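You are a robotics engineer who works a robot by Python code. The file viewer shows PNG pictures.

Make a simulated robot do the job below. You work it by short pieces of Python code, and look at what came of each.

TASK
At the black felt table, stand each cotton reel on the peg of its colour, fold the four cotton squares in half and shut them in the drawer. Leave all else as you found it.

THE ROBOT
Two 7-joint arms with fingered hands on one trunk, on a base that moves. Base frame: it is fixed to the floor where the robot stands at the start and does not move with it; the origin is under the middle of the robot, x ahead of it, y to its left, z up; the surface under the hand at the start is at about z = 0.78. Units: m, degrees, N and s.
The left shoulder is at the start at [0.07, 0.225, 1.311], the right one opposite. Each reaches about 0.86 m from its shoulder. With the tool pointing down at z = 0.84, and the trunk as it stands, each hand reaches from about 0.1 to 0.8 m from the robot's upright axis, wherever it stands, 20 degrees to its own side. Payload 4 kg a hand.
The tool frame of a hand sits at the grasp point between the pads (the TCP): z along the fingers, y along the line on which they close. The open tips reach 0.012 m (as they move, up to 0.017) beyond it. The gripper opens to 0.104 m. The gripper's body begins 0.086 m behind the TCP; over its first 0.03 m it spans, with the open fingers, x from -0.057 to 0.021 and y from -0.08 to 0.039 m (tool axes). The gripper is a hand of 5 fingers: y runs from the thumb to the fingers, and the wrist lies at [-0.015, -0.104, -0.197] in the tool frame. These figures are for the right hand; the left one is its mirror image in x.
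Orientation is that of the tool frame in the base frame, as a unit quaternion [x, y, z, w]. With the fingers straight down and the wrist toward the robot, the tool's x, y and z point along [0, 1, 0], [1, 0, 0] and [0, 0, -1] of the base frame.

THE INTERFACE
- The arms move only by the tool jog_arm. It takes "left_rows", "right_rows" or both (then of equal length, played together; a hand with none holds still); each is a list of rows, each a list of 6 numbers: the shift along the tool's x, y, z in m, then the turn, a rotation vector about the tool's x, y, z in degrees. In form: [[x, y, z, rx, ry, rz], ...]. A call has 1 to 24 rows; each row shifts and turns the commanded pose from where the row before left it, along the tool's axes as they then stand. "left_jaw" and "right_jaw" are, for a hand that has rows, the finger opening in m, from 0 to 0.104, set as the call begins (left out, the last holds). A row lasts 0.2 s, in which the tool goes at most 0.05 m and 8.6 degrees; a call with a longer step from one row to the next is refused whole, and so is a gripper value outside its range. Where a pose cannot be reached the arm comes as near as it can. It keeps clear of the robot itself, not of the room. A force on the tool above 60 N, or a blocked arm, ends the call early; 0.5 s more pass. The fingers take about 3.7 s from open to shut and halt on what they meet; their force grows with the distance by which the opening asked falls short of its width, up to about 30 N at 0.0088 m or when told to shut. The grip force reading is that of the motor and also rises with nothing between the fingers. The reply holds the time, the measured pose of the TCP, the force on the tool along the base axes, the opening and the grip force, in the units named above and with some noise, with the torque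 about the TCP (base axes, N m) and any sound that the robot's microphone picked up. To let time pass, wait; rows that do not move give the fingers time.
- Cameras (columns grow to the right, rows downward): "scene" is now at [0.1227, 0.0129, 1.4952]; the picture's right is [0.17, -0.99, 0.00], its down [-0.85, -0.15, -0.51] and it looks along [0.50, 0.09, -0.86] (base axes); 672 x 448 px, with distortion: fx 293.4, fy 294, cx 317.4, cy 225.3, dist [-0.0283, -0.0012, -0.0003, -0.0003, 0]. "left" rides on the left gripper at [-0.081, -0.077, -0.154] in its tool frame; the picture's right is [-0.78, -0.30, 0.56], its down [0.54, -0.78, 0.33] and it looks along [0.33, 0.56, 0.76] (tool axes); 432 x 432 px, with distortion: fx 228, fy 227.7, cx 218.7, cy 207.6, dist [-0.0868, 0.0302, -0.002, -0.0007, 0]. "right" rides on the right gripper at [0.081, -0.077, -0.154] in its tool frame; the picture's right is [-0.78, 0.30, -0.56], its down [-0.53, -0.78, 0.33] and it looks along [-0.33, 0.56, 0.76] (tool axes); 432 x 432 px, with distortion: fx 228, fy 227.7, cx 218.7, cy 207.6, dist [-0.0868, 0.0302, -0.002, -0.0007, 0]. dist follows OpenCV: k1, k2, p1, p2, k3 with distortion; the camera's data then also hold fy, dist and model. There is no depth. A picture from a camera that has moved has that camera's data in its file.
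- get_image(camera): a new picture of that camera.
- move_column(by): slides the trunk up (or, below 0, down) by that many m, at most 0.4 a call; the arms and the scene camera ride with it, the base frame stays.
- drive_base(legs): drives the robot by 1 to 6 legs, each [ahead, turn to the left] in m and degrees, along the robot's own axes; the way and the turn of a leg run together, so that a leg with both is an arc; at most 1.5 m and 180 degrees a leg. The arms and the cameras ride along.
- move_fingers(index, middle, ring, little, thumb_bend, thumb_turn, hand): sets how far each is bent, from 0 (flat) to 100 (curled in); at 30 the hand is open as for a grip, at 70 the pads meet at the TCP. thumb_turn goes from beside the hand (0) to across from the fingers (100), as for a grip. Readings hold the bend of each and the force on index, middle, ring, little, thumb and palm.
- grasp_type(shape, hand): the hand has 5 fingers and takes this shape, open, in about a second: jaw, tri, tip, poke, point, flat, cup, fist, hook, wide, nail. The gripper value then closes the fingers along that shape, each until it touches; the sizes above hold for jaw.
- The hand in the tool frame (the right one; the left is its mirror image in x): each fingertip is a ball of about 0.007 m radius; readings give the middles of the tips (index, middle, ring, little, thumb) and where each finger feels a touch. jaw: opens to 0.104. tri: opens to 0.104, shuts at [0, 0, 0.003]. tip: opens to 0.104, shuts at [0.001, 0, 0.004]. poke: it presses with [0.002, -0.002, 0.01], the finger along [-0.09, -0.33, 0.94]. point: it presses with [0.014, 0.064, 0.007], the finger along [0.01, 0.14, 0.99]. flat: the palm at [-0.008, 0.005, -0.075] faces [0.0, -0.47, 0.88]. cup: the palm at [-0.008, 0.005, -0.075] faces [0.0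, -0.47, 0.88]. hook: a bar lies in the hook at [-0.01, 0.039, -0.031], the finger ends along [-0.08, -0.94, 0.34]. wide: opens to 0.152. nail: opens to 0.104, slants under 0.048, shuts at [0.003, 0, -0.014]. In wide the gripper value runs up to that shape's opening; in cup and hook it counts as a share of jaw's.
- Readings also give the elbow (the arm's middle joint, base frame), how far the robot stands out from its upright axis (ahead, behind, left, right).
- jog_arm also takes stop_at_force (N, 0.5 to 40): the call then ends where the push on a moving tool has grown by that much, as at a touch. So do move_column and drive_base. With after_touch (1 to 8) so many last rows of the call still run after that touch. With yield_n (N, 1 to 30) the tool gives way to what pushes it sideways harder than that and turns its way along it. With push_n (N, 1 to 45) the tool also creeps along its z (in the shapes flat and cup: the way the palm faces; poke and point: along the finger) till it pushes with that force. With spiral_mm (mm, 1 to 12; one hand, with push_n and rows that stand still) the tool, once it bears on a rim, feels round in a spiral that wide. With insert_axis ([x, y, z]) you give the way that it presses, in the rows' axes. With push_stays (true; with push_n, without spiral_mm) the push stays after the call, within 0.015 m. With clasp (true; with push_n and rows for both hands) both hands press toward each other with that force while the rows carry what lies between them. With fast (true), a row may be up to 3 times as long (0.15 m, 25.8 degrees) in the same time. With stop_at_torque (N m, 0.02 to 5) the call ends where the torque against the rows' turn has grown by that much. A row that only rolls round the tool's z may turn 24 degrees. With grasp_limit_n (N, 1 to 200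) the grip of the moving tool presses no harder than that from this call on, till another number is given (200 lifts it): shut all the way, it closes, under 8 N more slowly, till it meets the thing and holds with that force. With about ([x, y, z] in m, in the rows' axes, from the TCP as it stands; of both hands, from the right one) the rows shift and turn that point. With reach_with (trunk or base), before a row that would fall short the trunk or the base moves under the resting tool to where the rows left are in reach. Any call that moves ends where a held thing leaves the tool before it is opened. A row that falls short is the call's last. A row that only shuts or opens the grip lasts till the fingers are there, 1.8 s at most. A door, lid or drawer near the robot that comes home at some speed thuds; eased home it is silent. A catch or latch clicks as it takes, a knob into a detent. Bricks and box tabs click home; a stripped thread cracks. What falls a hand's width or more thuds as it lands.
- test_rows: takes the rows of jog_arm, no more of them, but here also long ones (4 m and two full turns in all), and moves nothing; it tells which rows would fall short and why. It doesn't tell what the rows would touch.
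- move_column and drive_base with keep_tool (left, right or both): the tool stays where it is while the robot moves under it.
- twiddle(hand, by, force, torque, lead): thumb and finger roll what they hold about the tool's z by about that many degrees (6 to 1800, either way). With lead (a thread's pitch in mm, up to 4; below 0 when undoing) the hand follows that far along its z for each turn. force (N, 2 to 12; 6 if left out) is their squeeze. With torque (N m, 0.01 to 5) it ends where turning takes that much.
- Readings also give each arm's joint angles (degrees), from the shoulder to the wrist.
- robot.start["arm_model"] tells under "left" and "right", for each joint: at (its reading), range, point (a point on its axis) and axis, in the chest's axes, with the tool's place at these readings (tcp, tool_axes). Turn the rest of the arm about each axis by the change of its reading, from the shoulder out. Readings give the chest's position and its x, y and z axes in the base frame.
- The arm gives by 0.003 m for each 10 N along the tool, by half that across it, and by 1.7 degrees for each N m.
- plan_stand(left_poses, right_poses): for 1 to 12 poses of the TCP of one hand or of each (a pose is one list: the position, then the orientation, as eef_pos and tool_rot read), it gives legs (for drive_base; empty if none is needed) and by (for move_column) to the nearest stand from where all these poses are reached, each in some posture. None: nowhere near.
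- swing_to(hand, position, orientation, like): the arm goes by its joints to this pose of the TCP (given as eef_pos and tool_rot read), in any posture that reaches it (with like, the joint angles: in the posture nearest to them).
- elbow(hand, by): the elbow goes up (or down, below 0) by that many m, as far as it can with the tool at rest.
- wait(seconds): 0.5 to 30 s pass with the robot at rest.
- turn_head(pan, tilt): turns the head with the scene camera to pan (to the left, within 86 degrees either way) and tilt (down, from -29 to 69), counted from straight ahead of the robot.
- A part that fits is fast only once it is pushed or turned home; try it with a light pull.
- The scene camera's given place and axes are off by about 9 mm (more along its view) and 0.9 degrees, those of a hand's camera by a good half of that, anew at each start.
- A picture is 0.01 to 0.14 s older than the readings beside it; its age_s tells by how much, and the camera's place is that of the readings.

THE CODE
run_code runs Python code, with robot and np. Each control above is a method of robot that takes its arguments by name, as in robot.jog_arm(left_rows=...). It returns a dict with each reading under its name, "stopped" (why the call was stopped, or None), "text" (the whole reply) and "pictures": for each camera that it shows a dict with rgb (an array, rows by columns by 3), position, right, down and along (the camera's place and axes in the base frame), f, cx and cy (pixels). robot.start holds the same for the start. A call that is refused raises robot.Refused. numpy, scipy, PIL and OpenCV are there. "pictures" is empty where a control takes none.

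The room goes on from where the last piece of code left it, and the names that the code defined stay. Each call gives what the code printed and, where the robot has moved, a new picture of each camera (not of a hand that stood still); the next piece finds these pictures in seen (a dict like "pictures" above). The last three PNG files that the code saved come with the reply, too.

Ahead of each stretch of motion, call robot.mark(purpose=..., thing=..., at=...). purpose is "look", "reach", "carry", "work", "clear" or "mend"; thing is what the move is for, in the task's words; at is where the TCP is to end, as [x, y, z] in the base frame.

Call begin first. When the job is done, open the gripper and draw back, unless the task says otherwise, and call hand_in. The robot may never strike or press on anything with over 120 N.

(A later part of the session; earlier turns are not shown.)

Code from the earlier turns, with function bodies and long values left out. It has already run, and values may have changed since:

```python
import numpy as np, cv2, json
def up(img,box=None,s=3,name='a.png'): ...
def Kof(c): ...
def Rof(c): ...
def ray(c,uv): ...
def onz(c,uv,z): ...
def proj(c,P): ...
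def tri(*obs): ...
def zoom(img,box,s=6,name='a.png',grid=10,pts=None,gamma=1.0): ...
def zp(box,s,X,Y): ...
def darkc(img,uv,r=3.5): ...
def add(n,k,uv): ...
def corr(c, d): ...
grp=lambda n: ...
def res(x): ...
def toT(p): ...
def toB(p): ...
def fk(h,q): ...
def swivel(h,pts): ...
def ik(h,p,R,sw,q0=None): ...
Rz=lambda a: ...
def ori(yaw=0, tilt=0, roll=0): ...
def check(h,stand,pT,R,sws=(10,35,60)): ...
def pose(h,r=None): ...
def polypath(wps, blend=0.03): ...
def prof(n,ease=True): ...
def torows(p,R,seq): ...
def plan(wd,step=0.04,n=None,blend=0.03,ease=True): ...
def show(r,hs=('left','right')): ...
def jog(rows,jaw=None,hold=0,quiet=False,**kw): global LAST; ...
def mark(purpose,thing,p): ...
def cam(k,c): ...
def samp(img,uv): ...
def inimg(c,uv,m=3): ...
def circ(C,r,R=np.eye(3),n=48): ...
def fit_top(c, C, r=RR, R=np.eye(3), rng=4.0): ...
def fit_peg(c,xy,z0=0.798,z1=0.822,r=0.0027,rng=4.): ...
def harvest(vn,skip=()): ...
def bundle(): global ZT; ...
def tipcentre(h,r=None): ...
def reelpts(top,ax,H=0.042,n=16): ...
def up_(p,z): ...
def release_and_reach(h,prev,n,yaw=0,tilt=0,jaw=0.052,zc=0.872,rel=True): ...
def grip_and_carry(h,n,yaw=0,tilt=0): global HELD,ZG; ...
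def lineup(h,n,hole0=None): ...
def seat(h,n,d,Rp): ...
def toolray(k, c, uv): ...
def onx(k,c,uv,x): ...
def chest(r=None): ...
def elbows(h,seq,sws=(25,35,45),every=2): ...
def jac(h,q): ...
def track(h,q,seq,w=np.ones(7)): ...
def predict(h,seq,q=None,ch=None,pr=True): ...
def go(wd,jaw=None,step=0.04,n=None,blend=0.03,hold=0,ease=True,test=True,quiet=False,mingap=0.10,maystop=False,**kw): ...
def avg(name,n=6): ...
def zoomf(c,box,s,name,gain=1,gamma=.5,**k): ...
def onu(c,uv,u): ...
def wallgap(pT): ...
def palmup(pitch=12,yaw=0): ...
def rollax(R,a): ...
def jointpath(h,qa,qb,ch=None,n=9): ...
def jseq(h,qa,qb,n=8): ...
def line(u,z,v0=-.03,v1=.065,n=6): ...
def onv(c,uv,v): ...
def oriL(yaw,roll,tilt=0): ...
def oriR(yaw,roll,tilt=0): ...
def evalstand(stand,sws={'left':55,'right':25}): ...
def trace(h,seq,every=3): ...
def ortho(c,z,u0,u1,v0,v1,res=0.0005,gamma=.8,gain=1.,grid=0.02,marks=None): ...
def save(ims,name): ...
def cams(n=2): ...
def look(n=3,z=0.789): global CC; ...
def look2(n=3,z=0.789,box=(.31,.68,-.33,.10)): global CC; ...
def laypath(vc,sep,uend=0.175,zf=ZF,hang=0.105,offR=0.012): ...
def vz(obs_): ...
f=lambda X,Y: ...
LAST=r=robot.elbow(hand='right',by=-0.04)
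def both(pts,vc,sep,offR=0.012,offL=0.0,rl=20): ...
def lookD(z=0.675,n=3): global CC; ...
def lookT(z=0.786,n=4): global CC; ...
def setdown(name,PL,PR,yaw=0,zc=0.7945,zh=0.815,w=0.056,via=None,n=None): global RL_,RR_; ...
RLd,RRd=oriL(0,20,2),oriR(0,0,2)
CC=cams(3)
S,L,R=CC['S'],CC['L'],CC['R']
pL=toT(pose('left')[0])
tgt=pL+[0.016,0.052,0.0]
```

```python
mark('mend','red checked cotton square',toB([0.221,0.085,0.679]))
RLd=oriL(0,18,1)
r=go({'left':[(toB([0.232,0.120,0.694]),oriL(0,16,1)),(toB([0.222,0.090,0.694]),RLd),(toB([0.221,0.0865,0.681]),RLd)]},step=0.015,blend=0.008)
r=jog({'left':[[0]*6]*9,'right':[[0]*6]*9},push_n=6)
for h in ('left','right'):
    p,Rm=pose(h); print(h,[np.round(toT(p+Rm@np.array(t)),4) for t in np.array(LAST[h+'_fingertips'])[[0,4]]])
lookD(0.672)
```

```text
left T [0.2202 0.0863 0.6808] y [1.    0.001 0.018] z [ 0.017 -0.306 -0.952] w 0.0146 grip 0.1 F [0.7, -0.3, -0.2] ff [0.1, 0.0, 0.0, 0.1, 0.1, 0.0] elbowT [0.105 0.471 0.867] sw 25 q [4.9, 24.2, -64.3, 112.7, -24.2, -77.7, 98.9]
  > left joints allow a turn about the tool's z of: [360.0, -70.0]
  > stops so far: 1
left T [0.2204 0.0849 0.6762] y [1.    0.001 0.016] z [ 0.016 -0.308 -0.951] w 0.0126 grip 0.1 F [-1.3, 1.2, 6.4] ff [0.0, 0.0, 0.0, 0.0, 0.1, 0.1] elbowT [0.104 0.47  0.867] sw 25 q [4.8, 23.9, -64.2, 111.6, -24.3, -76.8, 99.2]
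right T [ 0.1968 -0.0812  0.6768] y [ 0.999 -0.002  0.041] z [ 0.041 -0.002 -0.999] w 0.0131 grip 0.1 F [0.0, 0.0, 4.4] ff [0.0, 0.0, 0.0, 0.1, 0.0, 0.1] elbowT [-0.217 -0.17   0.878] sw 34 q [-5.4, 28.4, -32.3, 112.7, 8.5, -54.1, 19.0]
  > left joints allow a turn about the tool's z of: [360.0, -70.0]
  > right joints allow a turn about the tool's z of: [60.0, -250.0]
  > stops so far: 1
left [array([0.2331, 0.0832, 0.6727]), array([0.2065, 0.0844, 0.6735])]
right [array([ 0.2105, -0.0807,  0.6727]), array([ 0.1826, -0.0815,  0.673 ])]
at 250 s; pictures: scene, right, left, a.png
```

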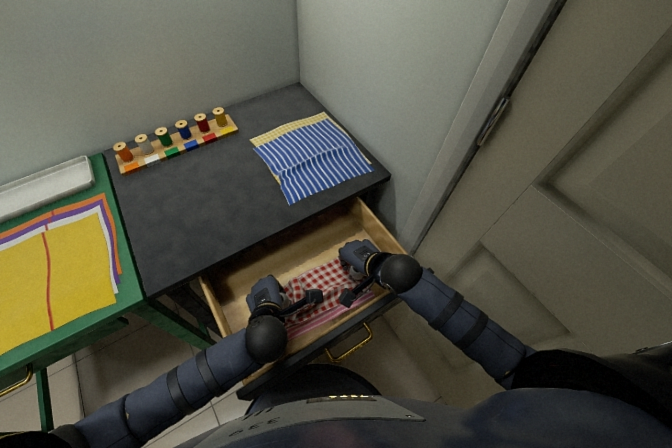

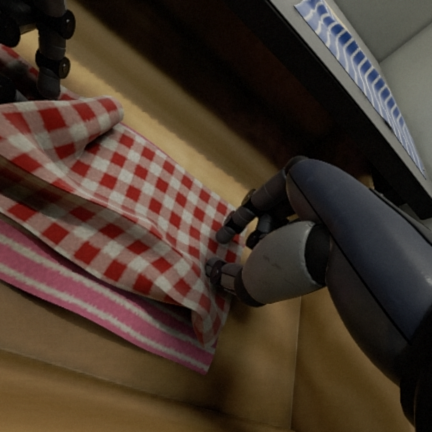

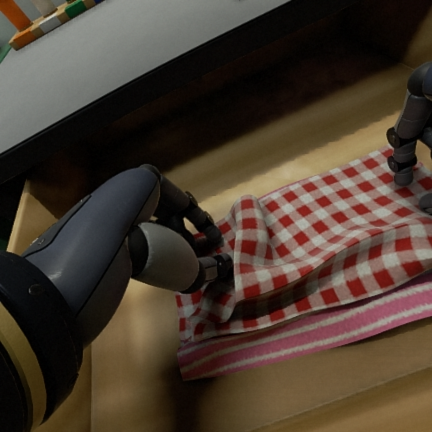

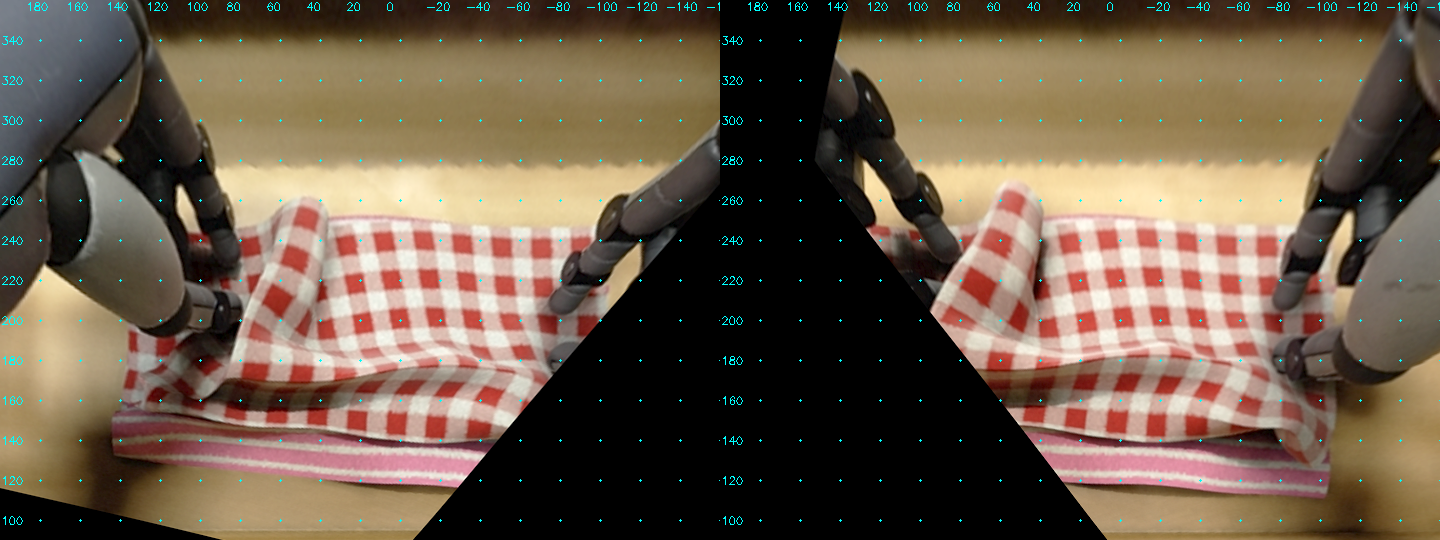

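```python
pL=toT(pose('left')[0]); tgt=pL+[0.010,0.046,0.0]
mark('mend','red checked cotton square',toB(tgt))
rows,_=plan({'left':[(toB(tgt),oriL(0,15,1))]},step=0.008)
rows['right']=[[0]*6]*len(rows['left'])
r=jog(rows,push_n=5)
lookD(0.670)
zoomf(CC['S'],(190,170,450,400),4,'b.png',gamma=.7,grid=0)
```

```text
left T [0.2307 0.1252 0.6752] y [ 1.    -0.003  0.022] z [ 0.021 -0.273 -0.962] w 0.0133 grip 0.1 F [1.4, -6.4, 10.8] ff [0.0, 0.0, 0.0, 0.0, 0.1, 0.0] elbowT [0.106 0.503 0.88 ] sw 30 q [2.9, 29.9, -62.2, 115.2, -23.0, -75.7, 98.3]
right T [ 0.1967 -0.0816  0.677 ] y [ 0.999 -0.005  0.04 ] z [ 0.04  -0.    -0.999] w 0.0131 grip 0.0 F [-0.1, 0.1, 4.2] ff [0.0, 0.1, 0.0, 0.1, 0.0, 0.0] elbowT [-0.216 -0.17   0.878] sw 34 q [-5.3, 28.3, -32.3, 112.7, 8.6, -54.2, 19.0]
  > left joints allow a turn about the tool's z of: [350.0, -80.0]
  > right joints allow a turn about the tool's z of: [60.0, -250.0]
  > stops so far: 1
at 253 s; pictures: scene, left, a.png, b.png
```

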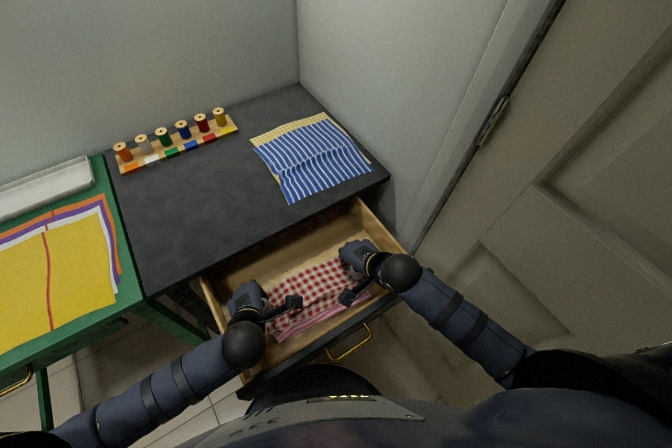

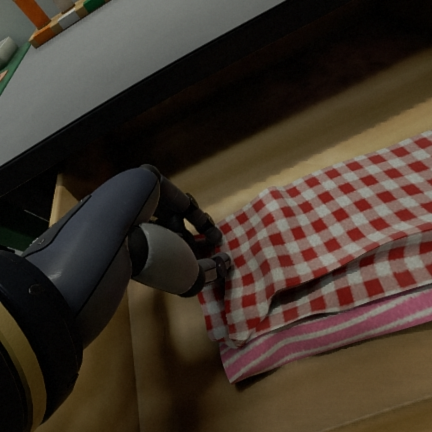

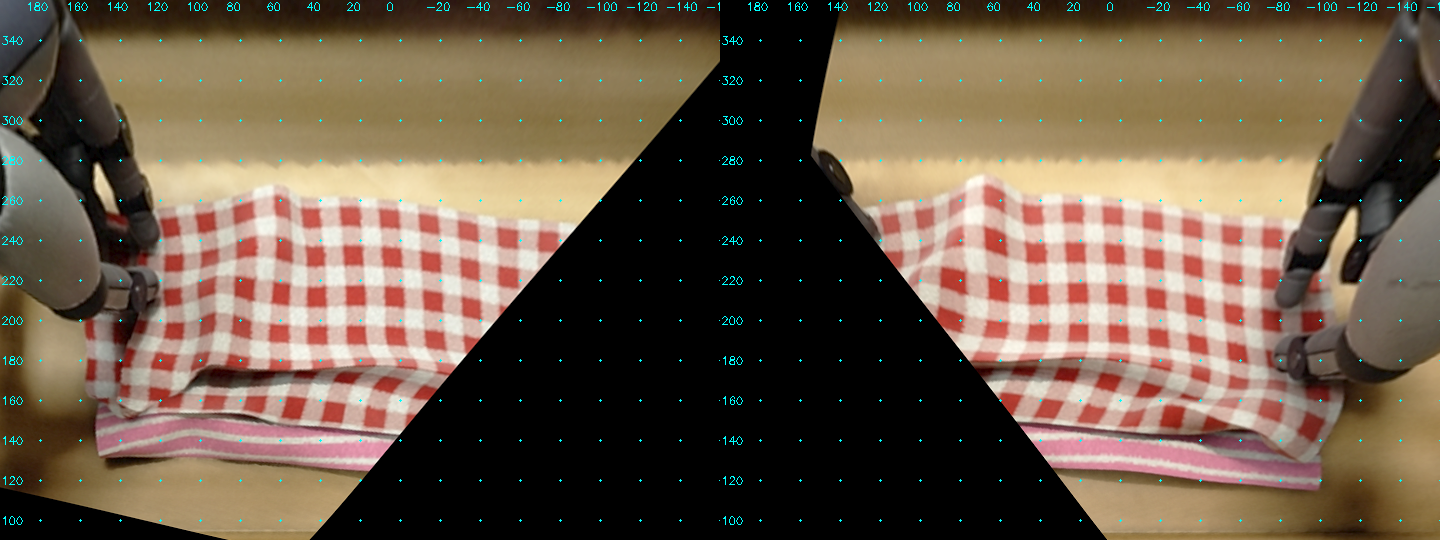

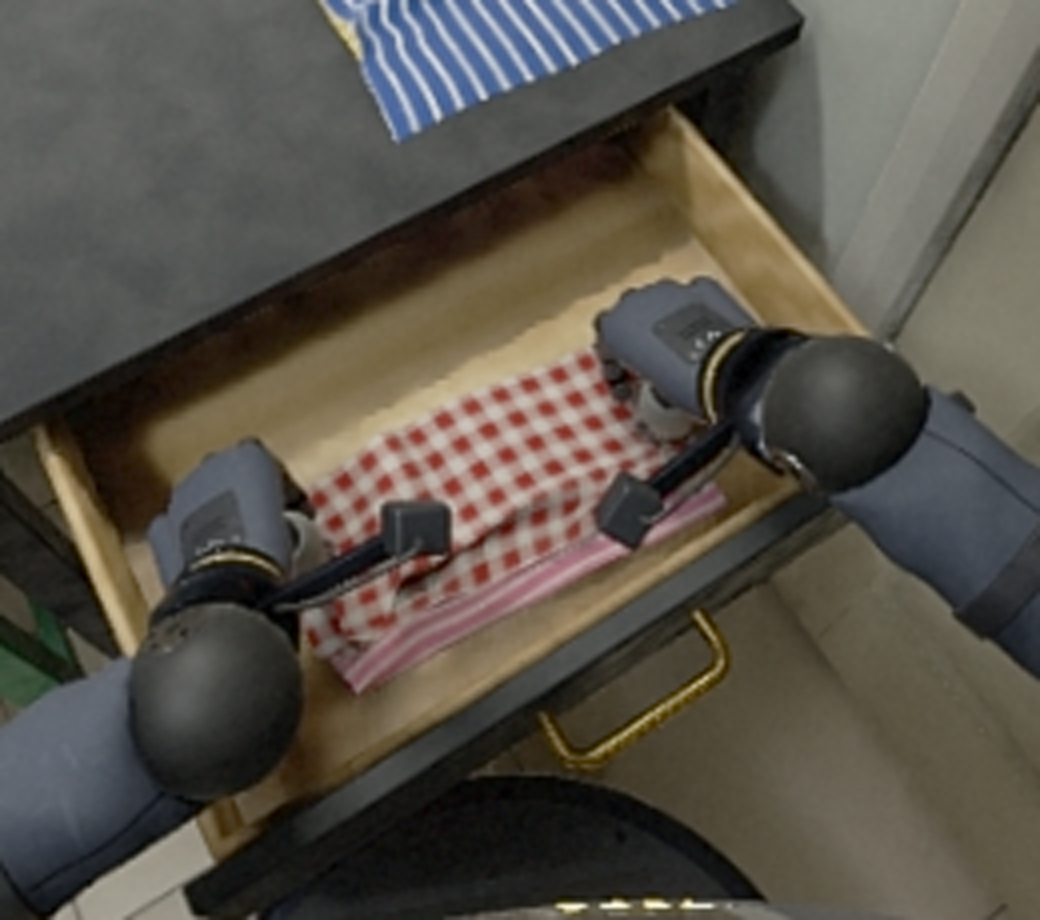

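```python
mark('clear','red checked cotton square',toB([0.215,-0.075,0.775]))
r=go({'left':[(toB([0.230,0.126,0.70]),oriL(0,16,2)),(toB([0.228,0.112,0.775]),oriL(0,20,7))],'right':[(toB([0.197,-0.081,0.70]),oriR(0,0,3)),(toB([0.215,-0.068,0.775]),oriR(0,0,7))]},step=0.02,blend=0.012,jaw=0.014)
lookD(0.670,4)
zoomf(CC['S'],(235,95,395,220),7,'b.png',gamma=.7,grid=0)
save([cv2.resize((255*np.clip(CC[k]['f32']*1.3/255,0,1)**.7).astype(np.uint8),None,fx=1.7,fy=1.7,interpolation=cv2.INTER_CUBIC) for k in 'LR'],'c.png')
```

```text
pred right elbow gap 0.136 at [-0.199 -0.176  0.877] wrist gap 0.206 low [-0.198 -0.176  0.877] end sw 31 margin j4 18 q [ -1.  28. -31. 126.   9. -67.  20.]
left T [0.2284 0.1147 0.769 ] y [0.993 0.004 0.115] z [ 0.11  -0.326 -0.939] w 0.0126 grip 0.1 F [-0.9, -0.3, -2.5] ff [0.0, 0.0, 0.1, 0.1, 0.0, 0.1] elbowT [0.109 0.498 0.877] sw 26 q [3.9, 29.0, -62.2, 129.8, -27.0, -87.2, 93.1]
right T [ 0.2158 -0.0681  0.7746] y [0.993 0.    0.121] z [ 0.121 -0.006 -0.993] w 0.0138 grip 0.0 F [-1.3, 0.7, -0.3] ff [0.0, 0.1, 0.0, 0.0, 0.0, 0.0] elbowT [-0.197 -0.176  0.876] sw 31 q [-1.4, 27.7, -30.9, 126.6, 9.1, -67.2, 20.2]
  > left joints allow a turn about the tool's z of: [140.0, -60.0]
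  > right joints allow a turn about the tool's z of: [60.0, -270.0]
  > stops so far: 1
at 255 s; pictures: scene, right, left, a.png, b.png, c.png
```

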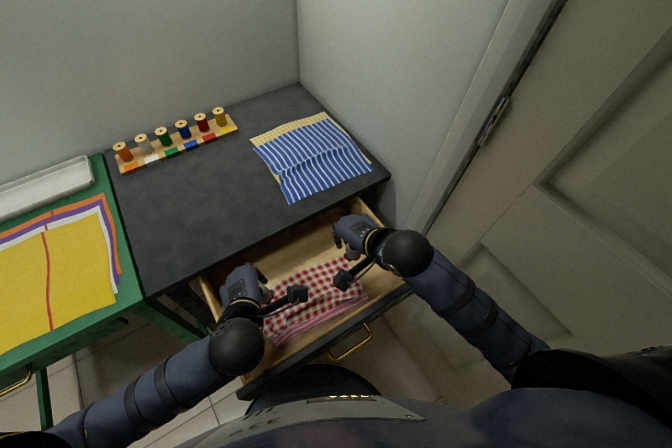

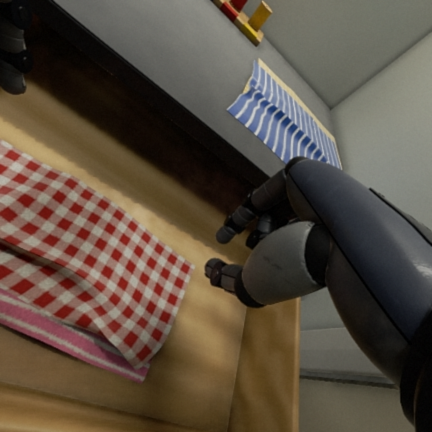

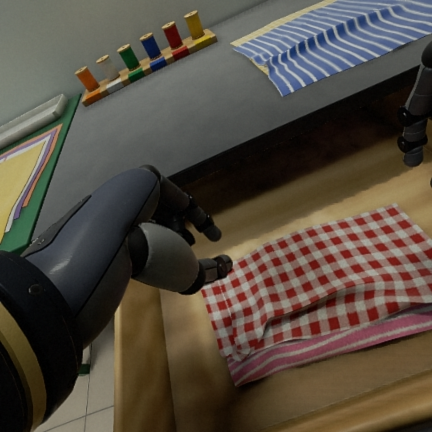

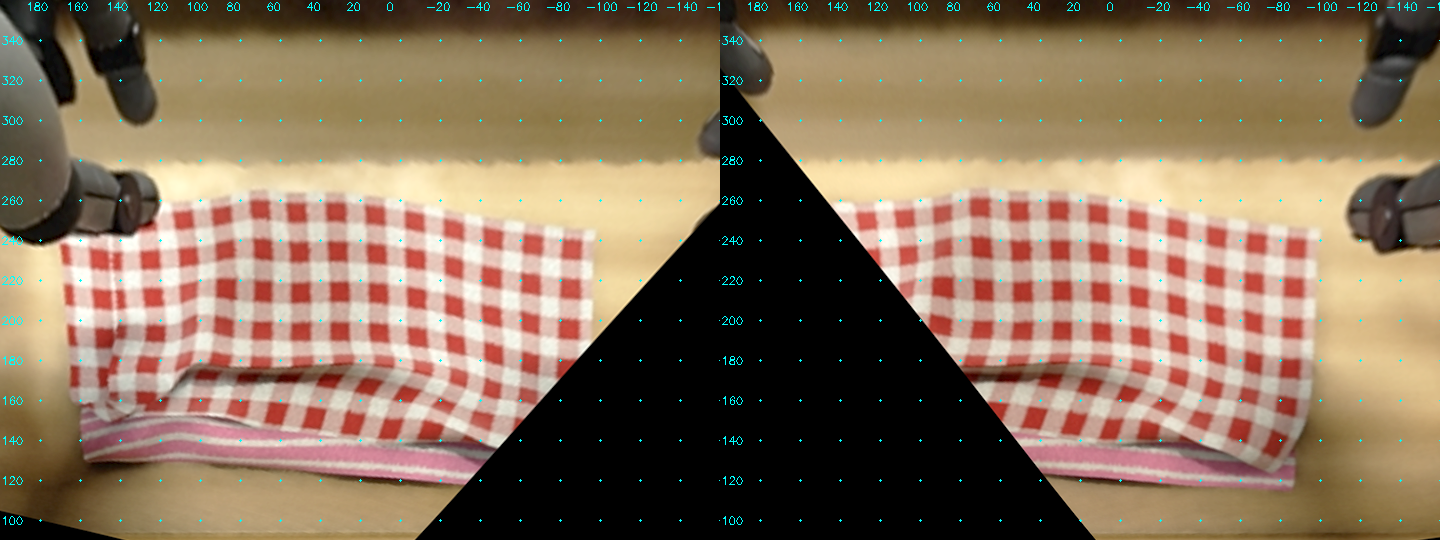

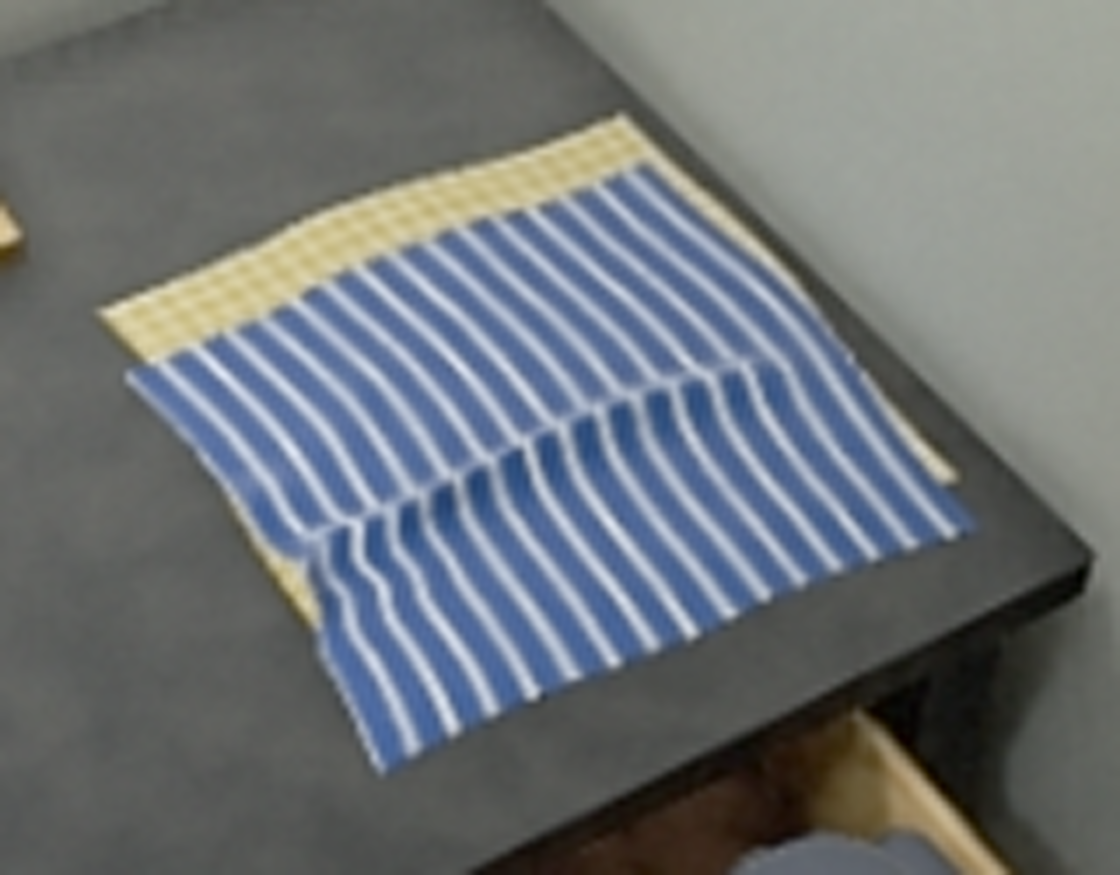

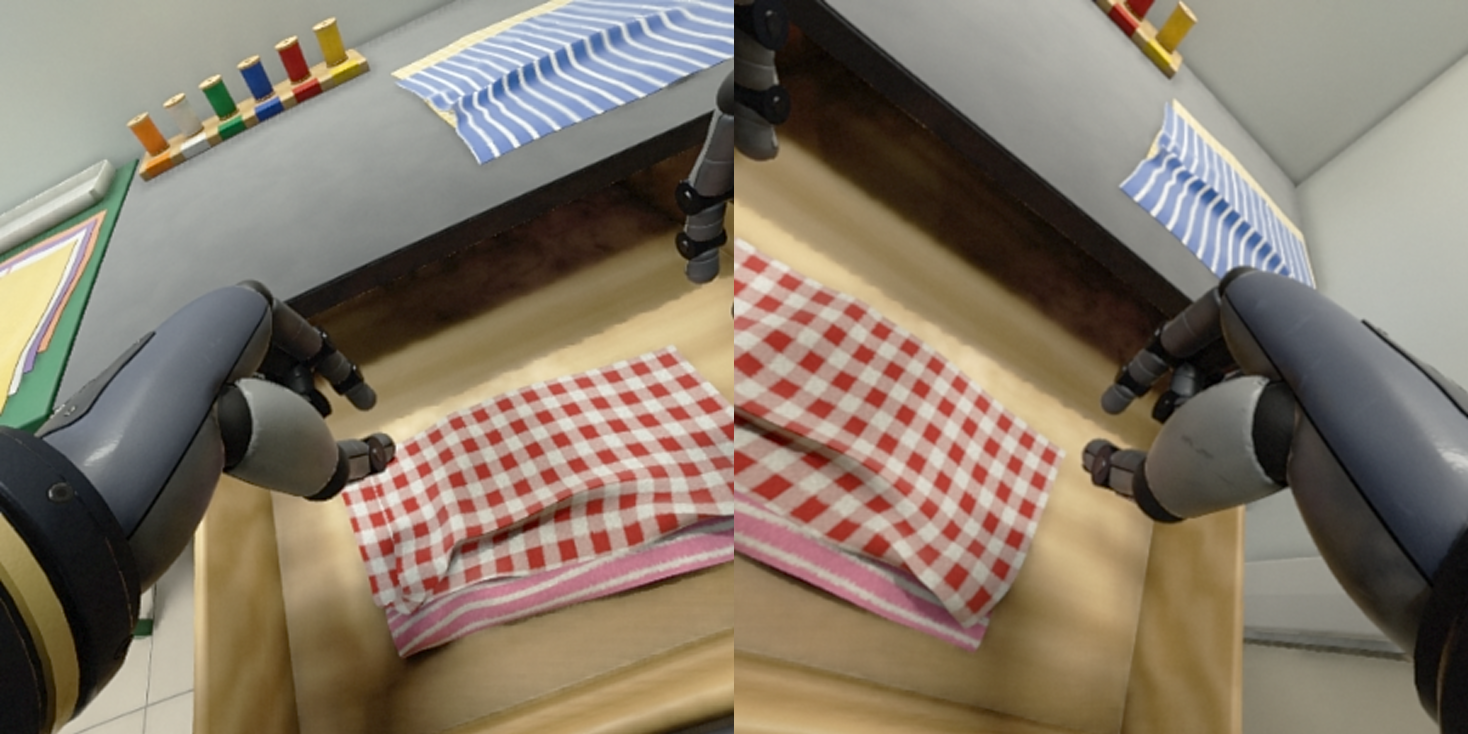

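```python
wd={'left':[(toB([0.26,0.10,0.85]),oriL(0,20,7)),(toB([0.40,0.035,0.865]),oriL(0,20,4)),(toB([0.465,-0.045,0.862]),oriL(-1,20,1))],
    'right':[(toB([0.26,-0.075,0.85]),oriR(0,0,7)),(toB([0.40,-0.135,0.865]),oriR(0,0,4)),(toB([0.465,-0.215,0.862]),oriR(-1,0,1))]}
rows,seq=plan(wd,0.04); predict('right',seq['right'])
mark('reach','blue striped cotton square',toB([0.485,-0.225,0.81]))
r=go(wd,jaw=0.04)
lookT()
save([cv2.resize(CC[k]['rgb'],None,fx=1.7,fy=1.7,interpolation=cv2.INTER_CUBIC) for k in 'LR'],'b.png')
```

```text
pred right elbow gap 0.110 at [ 0.059 -0.202  0.975] wrist gap 0.077 low [-0.165 -0.18   0.875] end sw 29 margin j4 16 q [ 49.  14. -27.  68.  32. -71.  -2.]
  pred right elbow gap 0.110 at [ 0.059 -0.202  0.975] wrist gap 0.077 low [-0.165 -0.18   0.875] end sw 29 margin j4 16 q [ 49.  14. -27.  68.  32. -71.  -2.]
left T [ 0.4648 -0.0455  0.8626] y [ 1.    -0.014  0.017] z [ 0.011 -0.347 -0.938] w 0.0379 grip 0.1 F [-1.2, 0.5, -0.7] ff [0.1, 0.1, 0.0, 0.1, 0.1, 0.1] elbowT [0.248 0.31  0.938] sw 33 q [41.7, 7.0, -43.6, 87.1, 5.6, -80.9, 72.5]
right T [ 0.4652 -0.2138  0.8615] y [ 1.    -0.016  0.016] z [ 0.016  0.006 -1.   ] w 0.0394 grip 0.0 F [-1.2, 1.5, 2.0] ff [0.0, 0.0, 0.1, 0.0, 0.0, 0.0] elbowT [ 0.059 -0.201  0.975] sw 29 q [48.9, 13.4, -26.9, 67.8, 32.0, -70.7, -2.2]
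  > left joints allow a turn about the tool's z of: [150.0, -80.0]
  > right joints allow a turn about the tool's z of: [100.0, -50.0]
  > stops so far: 1
at 257 s; pictures: scene, right, left, a.png, b.png
```

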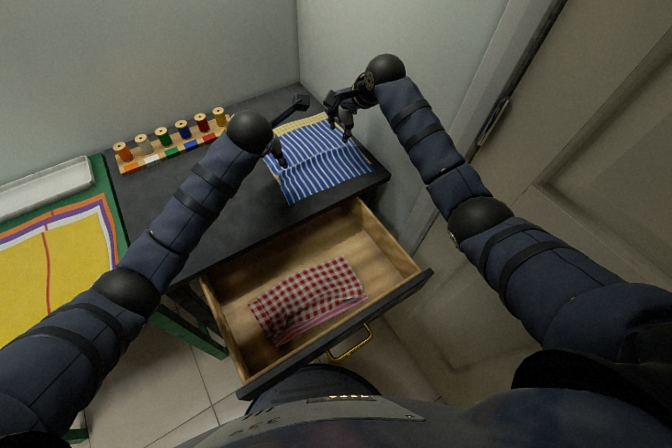

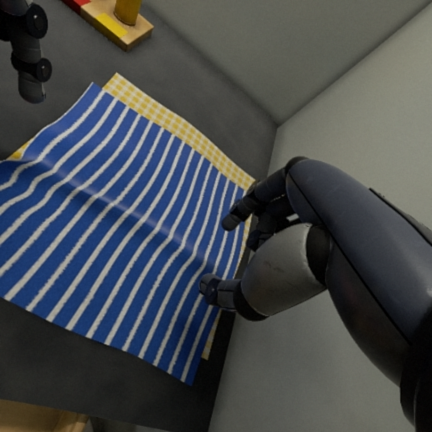

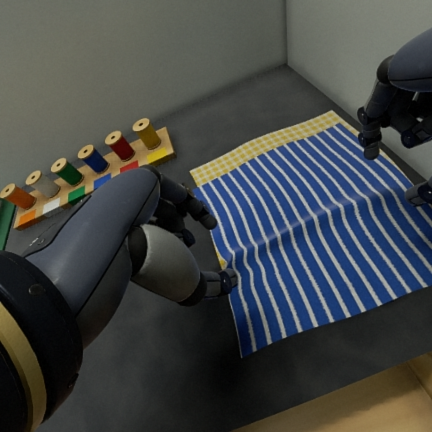

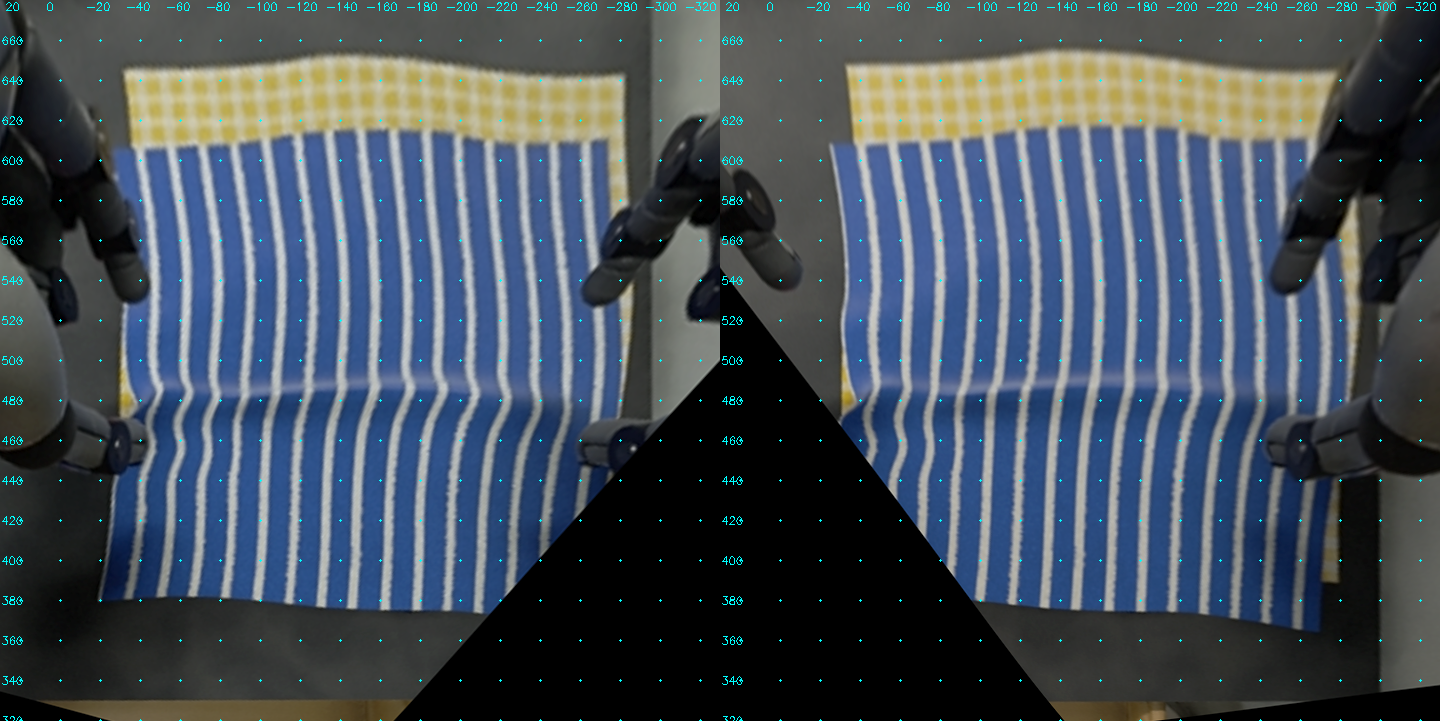

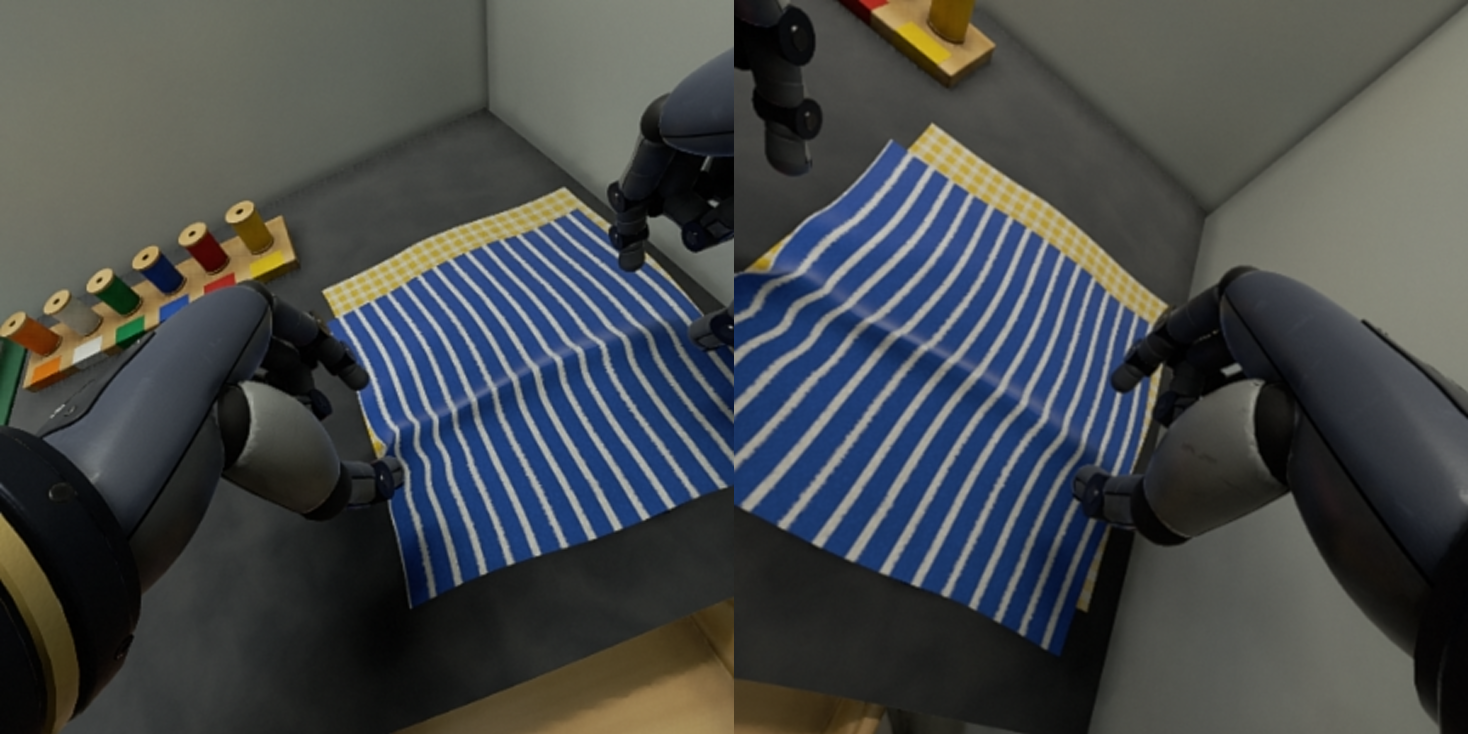

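```python
r=setdown('blue striped cotton square',(0.4885,-0.064),(0.4865,-0.227),yaw=-2.5,w=0.046)
for h in ('left','right'):
    p,Rm=pose(h); print(h,[np.round(toT(p+Rm@np.array(t)),4) for t in np.array(LAST[h+'_fingertips'])[[0,4]]])
lookT(0.784,2)
```

```text
pred right elbow gap 0.117 at [ 0.066 -0.195  0.978] wrist gap 0.068 low [ 0.066 -0.195  0.978] end sw 29 margin j2 33 q [ 51.  10. -28.  54.  31. -62.  -6.]
left T [ 0.4879 -0.0627  0.8144] y [ 0.999 -0.05   0.001] z [-0.016 -0.337 -0.941] w 0.0439 grip 0.1 F [-0.4, -0.1, -0.6] ff [0.0, 0.0, 0.0, 0.0, 0.0, 0.0] elbowT [0.246 0.294 0.941] sw 33 q [42.6, 4.4, -44.1, 74.0, 6.3, -70.3, 69.9]
right T [ 0.4866 -0.2269  0.8147] y [ 0.999 -0.04  -0.001] z [-0.002 -0.001 -1.   ] w 0.0449 grip 0.1 F [0.4, -1.7, 0.9] ff [0.0, 0.0, 0.0, 0.0, 0.0, 0.1] elbowT [ 0.076 -0.187  0.984] sw 28 q [51.4, 10.0, -27.6, 53.4, 31.1, -61.8, -5.9]
  > left joints allow a turn about the tool's z of: [110.0, -70.0]
  > right joints allow a turn about the tool's z of: [80.0, -30.0]
  > stops so far: 1
left T [ 0.4888 -0.0646  0.7921] y [ 0.999 -0.042  0.004] z [-0.011 -0.344 -0.939] w 0.0471 grip 0.1 F [-1.1, 1.0, 5.3] ff [0.5, 0.1, 0.0, 0.0, 0.9, 0.0] elbowT [0.243 0.295 0.938] sw 34 q [42.1, 4.2, -45.6, 70.7, 5.7, -66.4, 71.8]
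right T [ 0.4866 -0.2277  0.7928] y [ 0.999 -0.04  -0.   ] z [-0.    -0.003 -1.   ] w 0.0452 grip 0.0 F [0.4, -1.7, 5.5] ff [0.0, 0.0, 0.1, 0.1, 0.0, 0.0] elbowT [ 0.077 -0.183  0.98 ] sw 28 q [50.7, 9.3, -27.7, 50.0, 31.2, -58.2, -7.4]
  > left joints allow a turn about the tool's z of: [60.0, -60.0]
  > right joints allow a turn about the tool's z of: [80.0, -30.0]
  > stops so far: 1
left [array([ 0.5188, -0.0672,  0.7889]), array([ 0.4584, -0.0639,  0.7891])]
right [array([ 0.5163, -0.2287,  0.7893]), array([ 0.4556, -0.2279,  0.7898])]
at 261 s; pictures: scene, right, left, a.png
```

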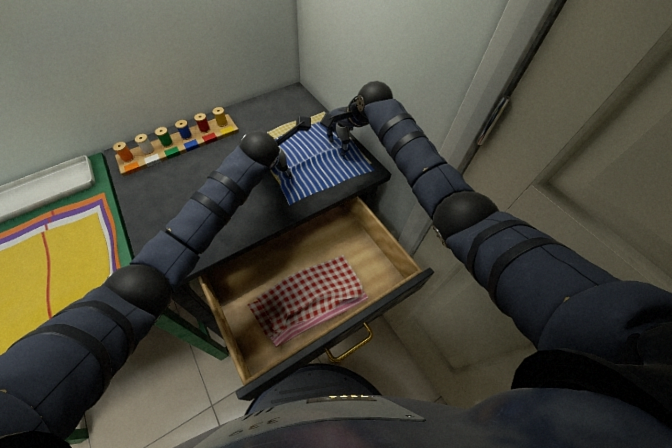

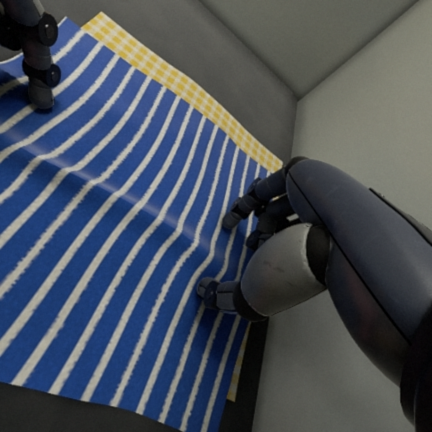

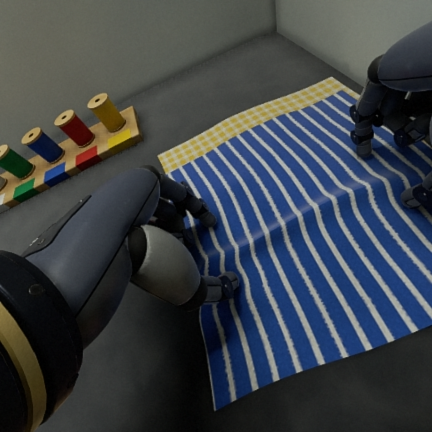

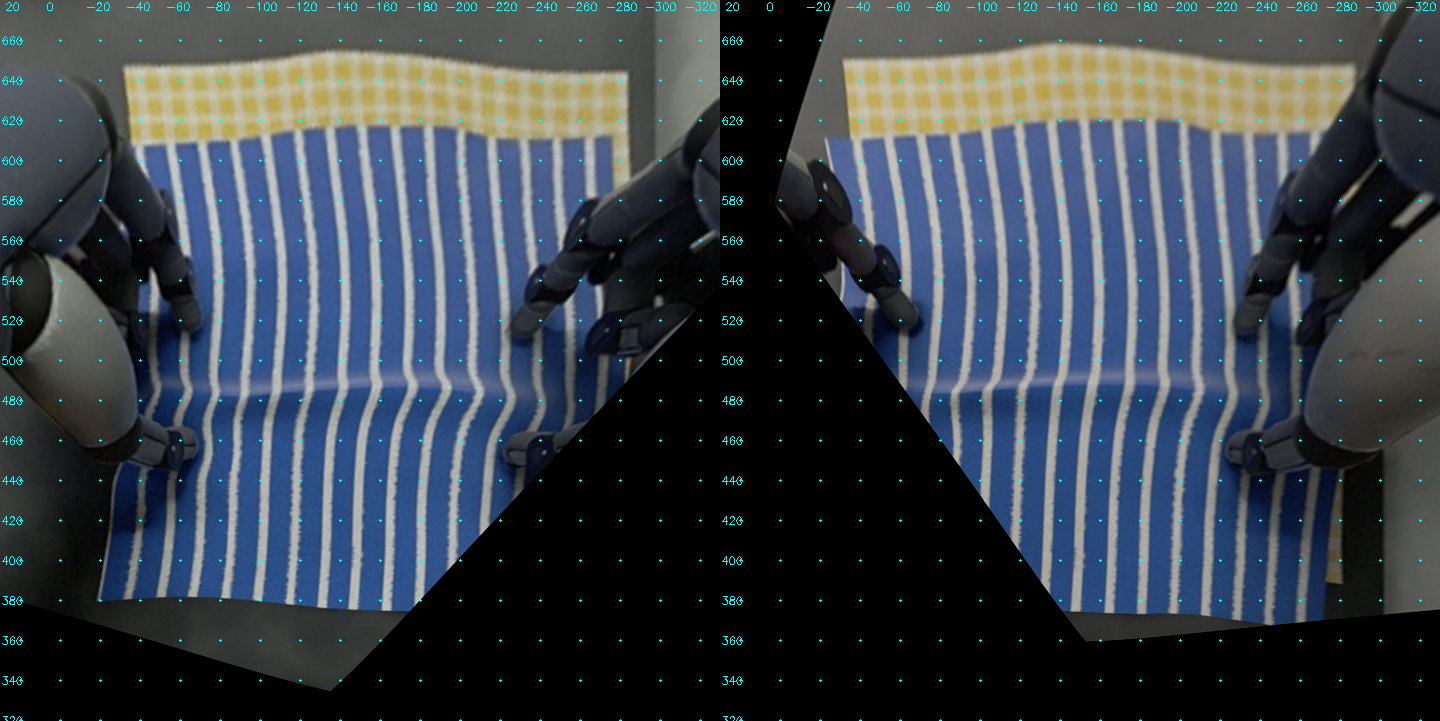

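```python
mark('work','blue striped cotton square',pose('right')[0])
r=jog({'left':[[0]*6]*8,'right':[[0]*6]*8},jaw=0.0,push_n=6,grasp_limit_n=20)
for h in ('left','right'):
    p,Rm=pose(h); print(h,np.array(LAST[h+'_fingertips'])[[0,4]])
lookT(0.784,2); import shutil; shutil.copy('a.png','b.png')
mark('carry','blue striped cotton square',up_(pose('right')[0],0.825))
r=go({'left':[(up_(pose('left')[0],0.824),RL_)],'right':[(up_(pose('right')[0],0.826),RR_)]},step=0.008)
lookT(0.784,2)
```

```text
left T [ 0.488  -0.0667  0.7921] y [ 0.999 -0.042  0.002] z [-0.013 -0.348 -0.937] w 0.0 grip 19.7 F [-1.0, -1.0, 6.3] ff [0.0, 0.0, 0.0, 0.0, 0.0, 0.0] elbowT [0.243 0.293 0.938] sw 34 q [42.2, 3.9, -45.5, 70.3, 5.7, -66.1, 71.8]
right T [ 0.4858 -0.2271  0.7929] y [ 0.999 -0.04   0.001] z [ 0.001 -0.004 -1.   ] w 0.0 grip 20.4 F [-2.4, 0.4, 6.5] ff [0.0, 0.0, 0.0, 0.1, 0.1, 0.0] elbowT [ 0.077 -0.183  0.98 ] sw 28 q [50.7, 9.3, -27.7, 50.1, 31.1, -58.3, -7.3]
  > left joints allow a turn about the tool's z of: [60.0, -60.0]
  > right joints allow a turn about the tool's z of: [80.0, -30.0]
  > stops so far: 1
left [[-0.0026 -0.0025  0.0026]
 [-0.0013 -0.0109  0.0031]]
right [[ 0.002   0.0024  0.0041]
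 [-0.0001 -0.011   0.0024]]
  pred right elbow gap 0.124 at [ 0.076 -0.188  0.986] wrist gap 0.067 low [ 0.075 -0.183  0.981] end sw 28 margin j2 32 q [ 52.  10. -27.  54.  31. -63.  -5.]
left T [ 0.489  -0.0664  0.8186] y [ 0.999 -0.042  0.006] z [-0.009 -0.338 -0.941] w 0.0 grip 3.0 F [-0.4, -1.3, -1.1] ff [0.1, 0.1, 0.0, 0.0, 0.0, 0.1] elbowT [0.249 0.292 0.944] sw 34 q [43.6, 4.1, -44.7, 73.5, 6.3, -70.8, 70.7]
right T [ 0.486  -0.2282  0.8221] y [ 0.999 -0.05  -0.   ] z [-0.    -0.003 -1.   ] w 0.0 grip 20.2 F [-1.1, 0.7, 0.8] ff [0.0, 0.1, 0.0, 0.1, 0.0, 0.1] elbowT [ 0.076 -0.189  0.984] sw 28 q [51.4, 10.3, -27.3, 54.8, 30.6, -63.0, -5.0]
  > left joints allow a turn about the tool's z of: [110.0, -60.0]
  > right joints allow a turn about the tool's z of: [80.0, -40.0]
  > stops so far: 1
at 266 s; pictures: scene, right, left, b.png, a.png
```

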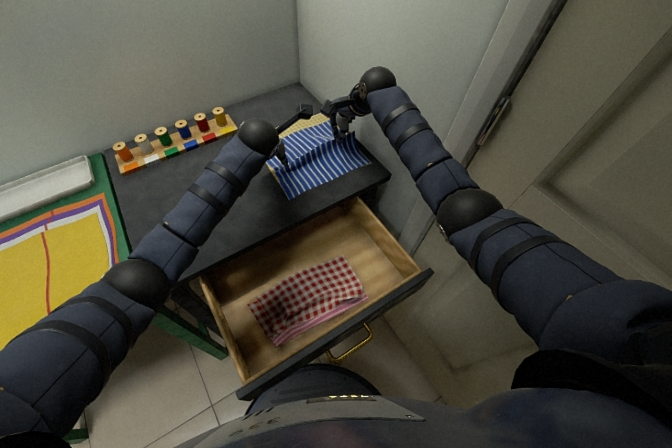

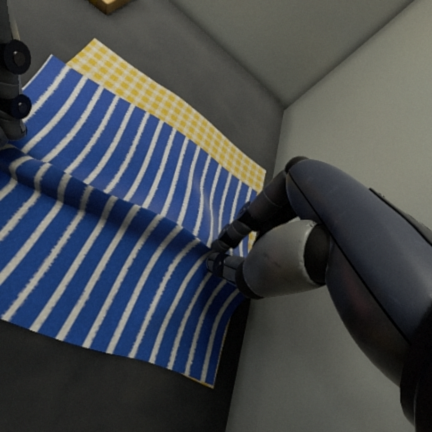

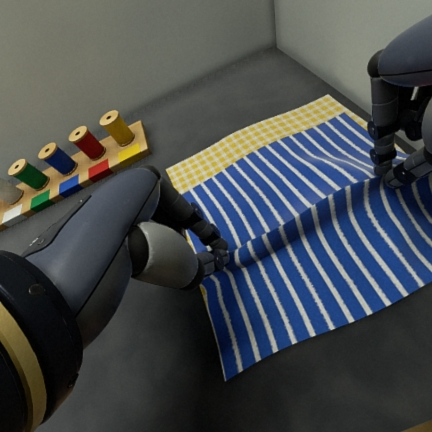

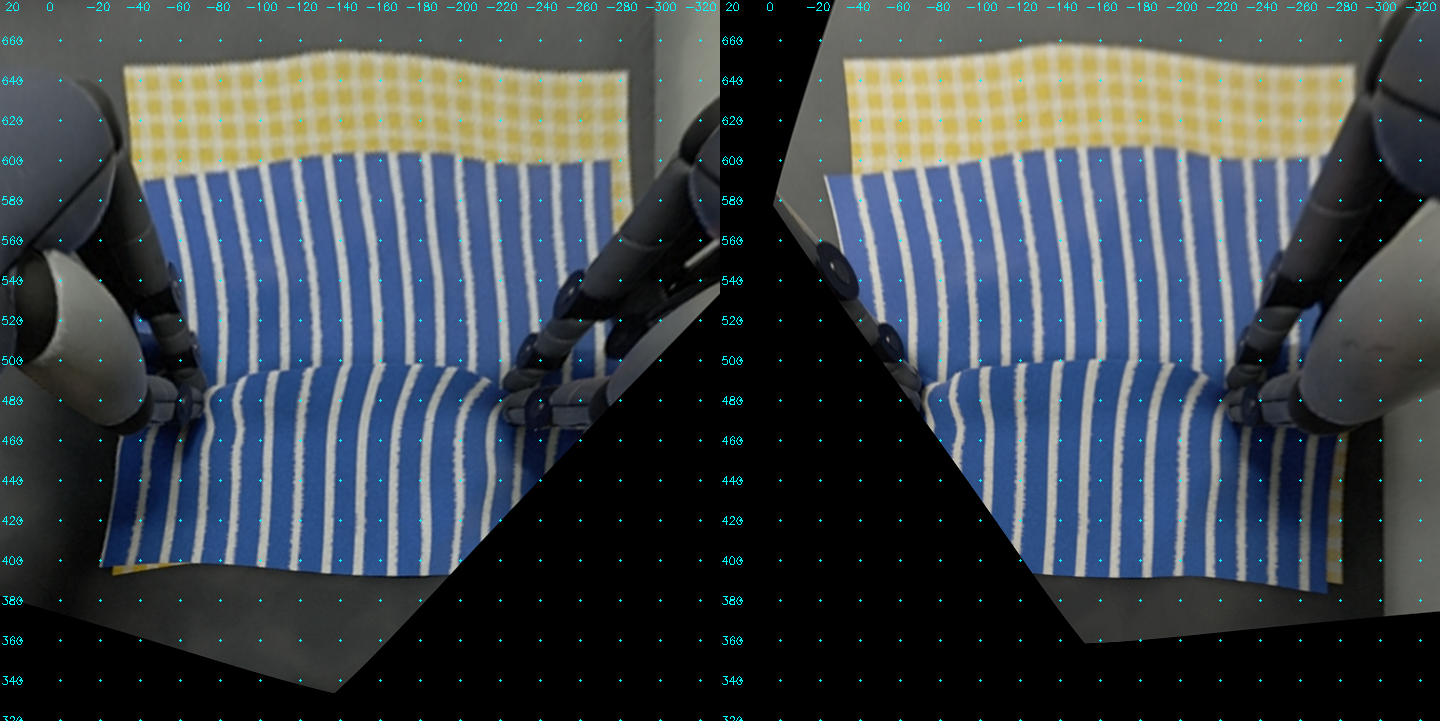

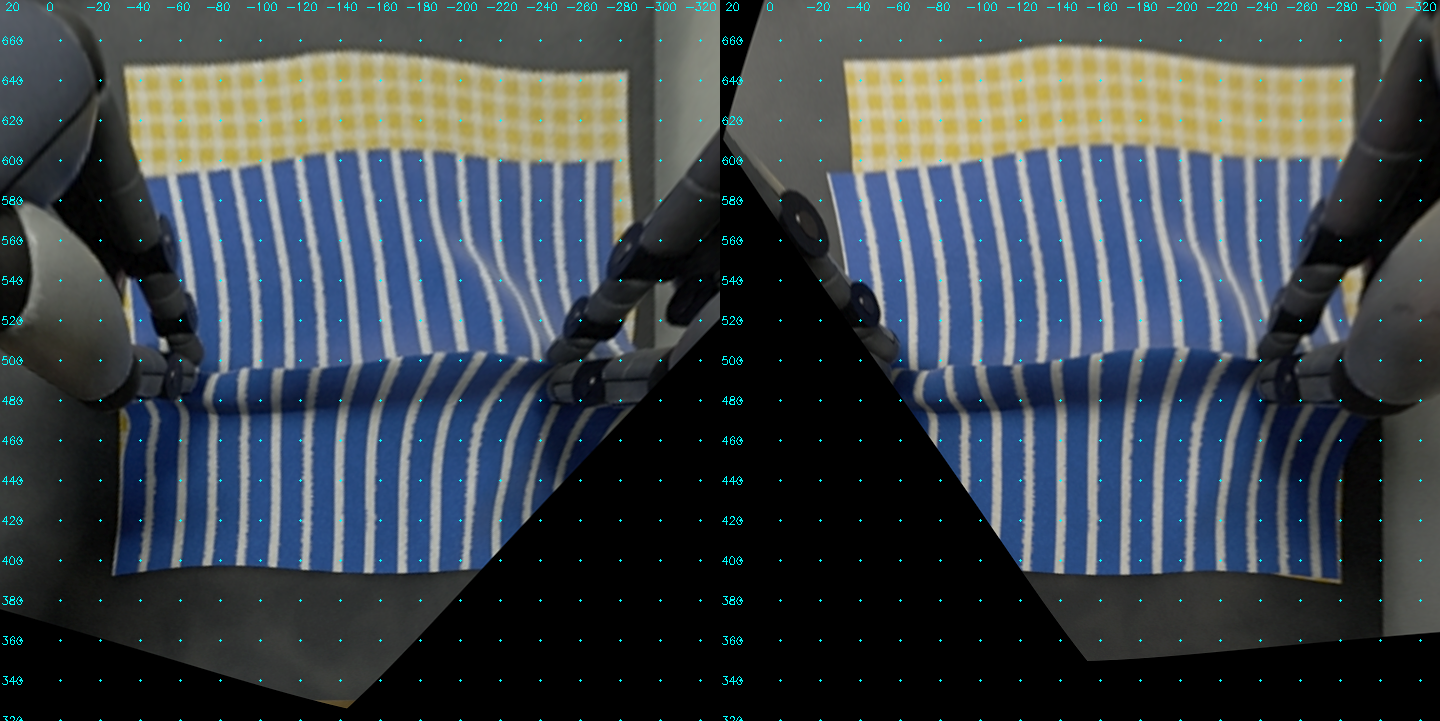

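```python
CC=cams(4); S,L,R=CC['S'],CC['L'],CC['R']
print(LAST['left_fingertips'],LAST['left_bend'],LAST['right_bend'])
a=zoomf(L,(170,150,400,330),5,'a.png',gamma=.55,gain=1.3,grid=10)
b=zoomf(R,(0,90,230,300),5,'b.png',gamma=.55,gain=1.3,grid=10)
zoomf(S,(250,110,380,210),8,'c.png',gamma=.6,grid=0)
```

```text
[[-0.0037, -0.0001, 0.0025], [0.0085, -0.0016, -0.0603], [0.0251, -0.0041, -0.0655], [0.0373, -0.0048, -0.0714], [0.0016, -0.0096, 0.003]] [71.0, 100.0, 100.0, 100.0, 69.0, 100.0] [70.0, 100.0, 100.0, 100.0, 69.0, 100.0]
at 266 s; pictures: a.png, b.png, c.png
```

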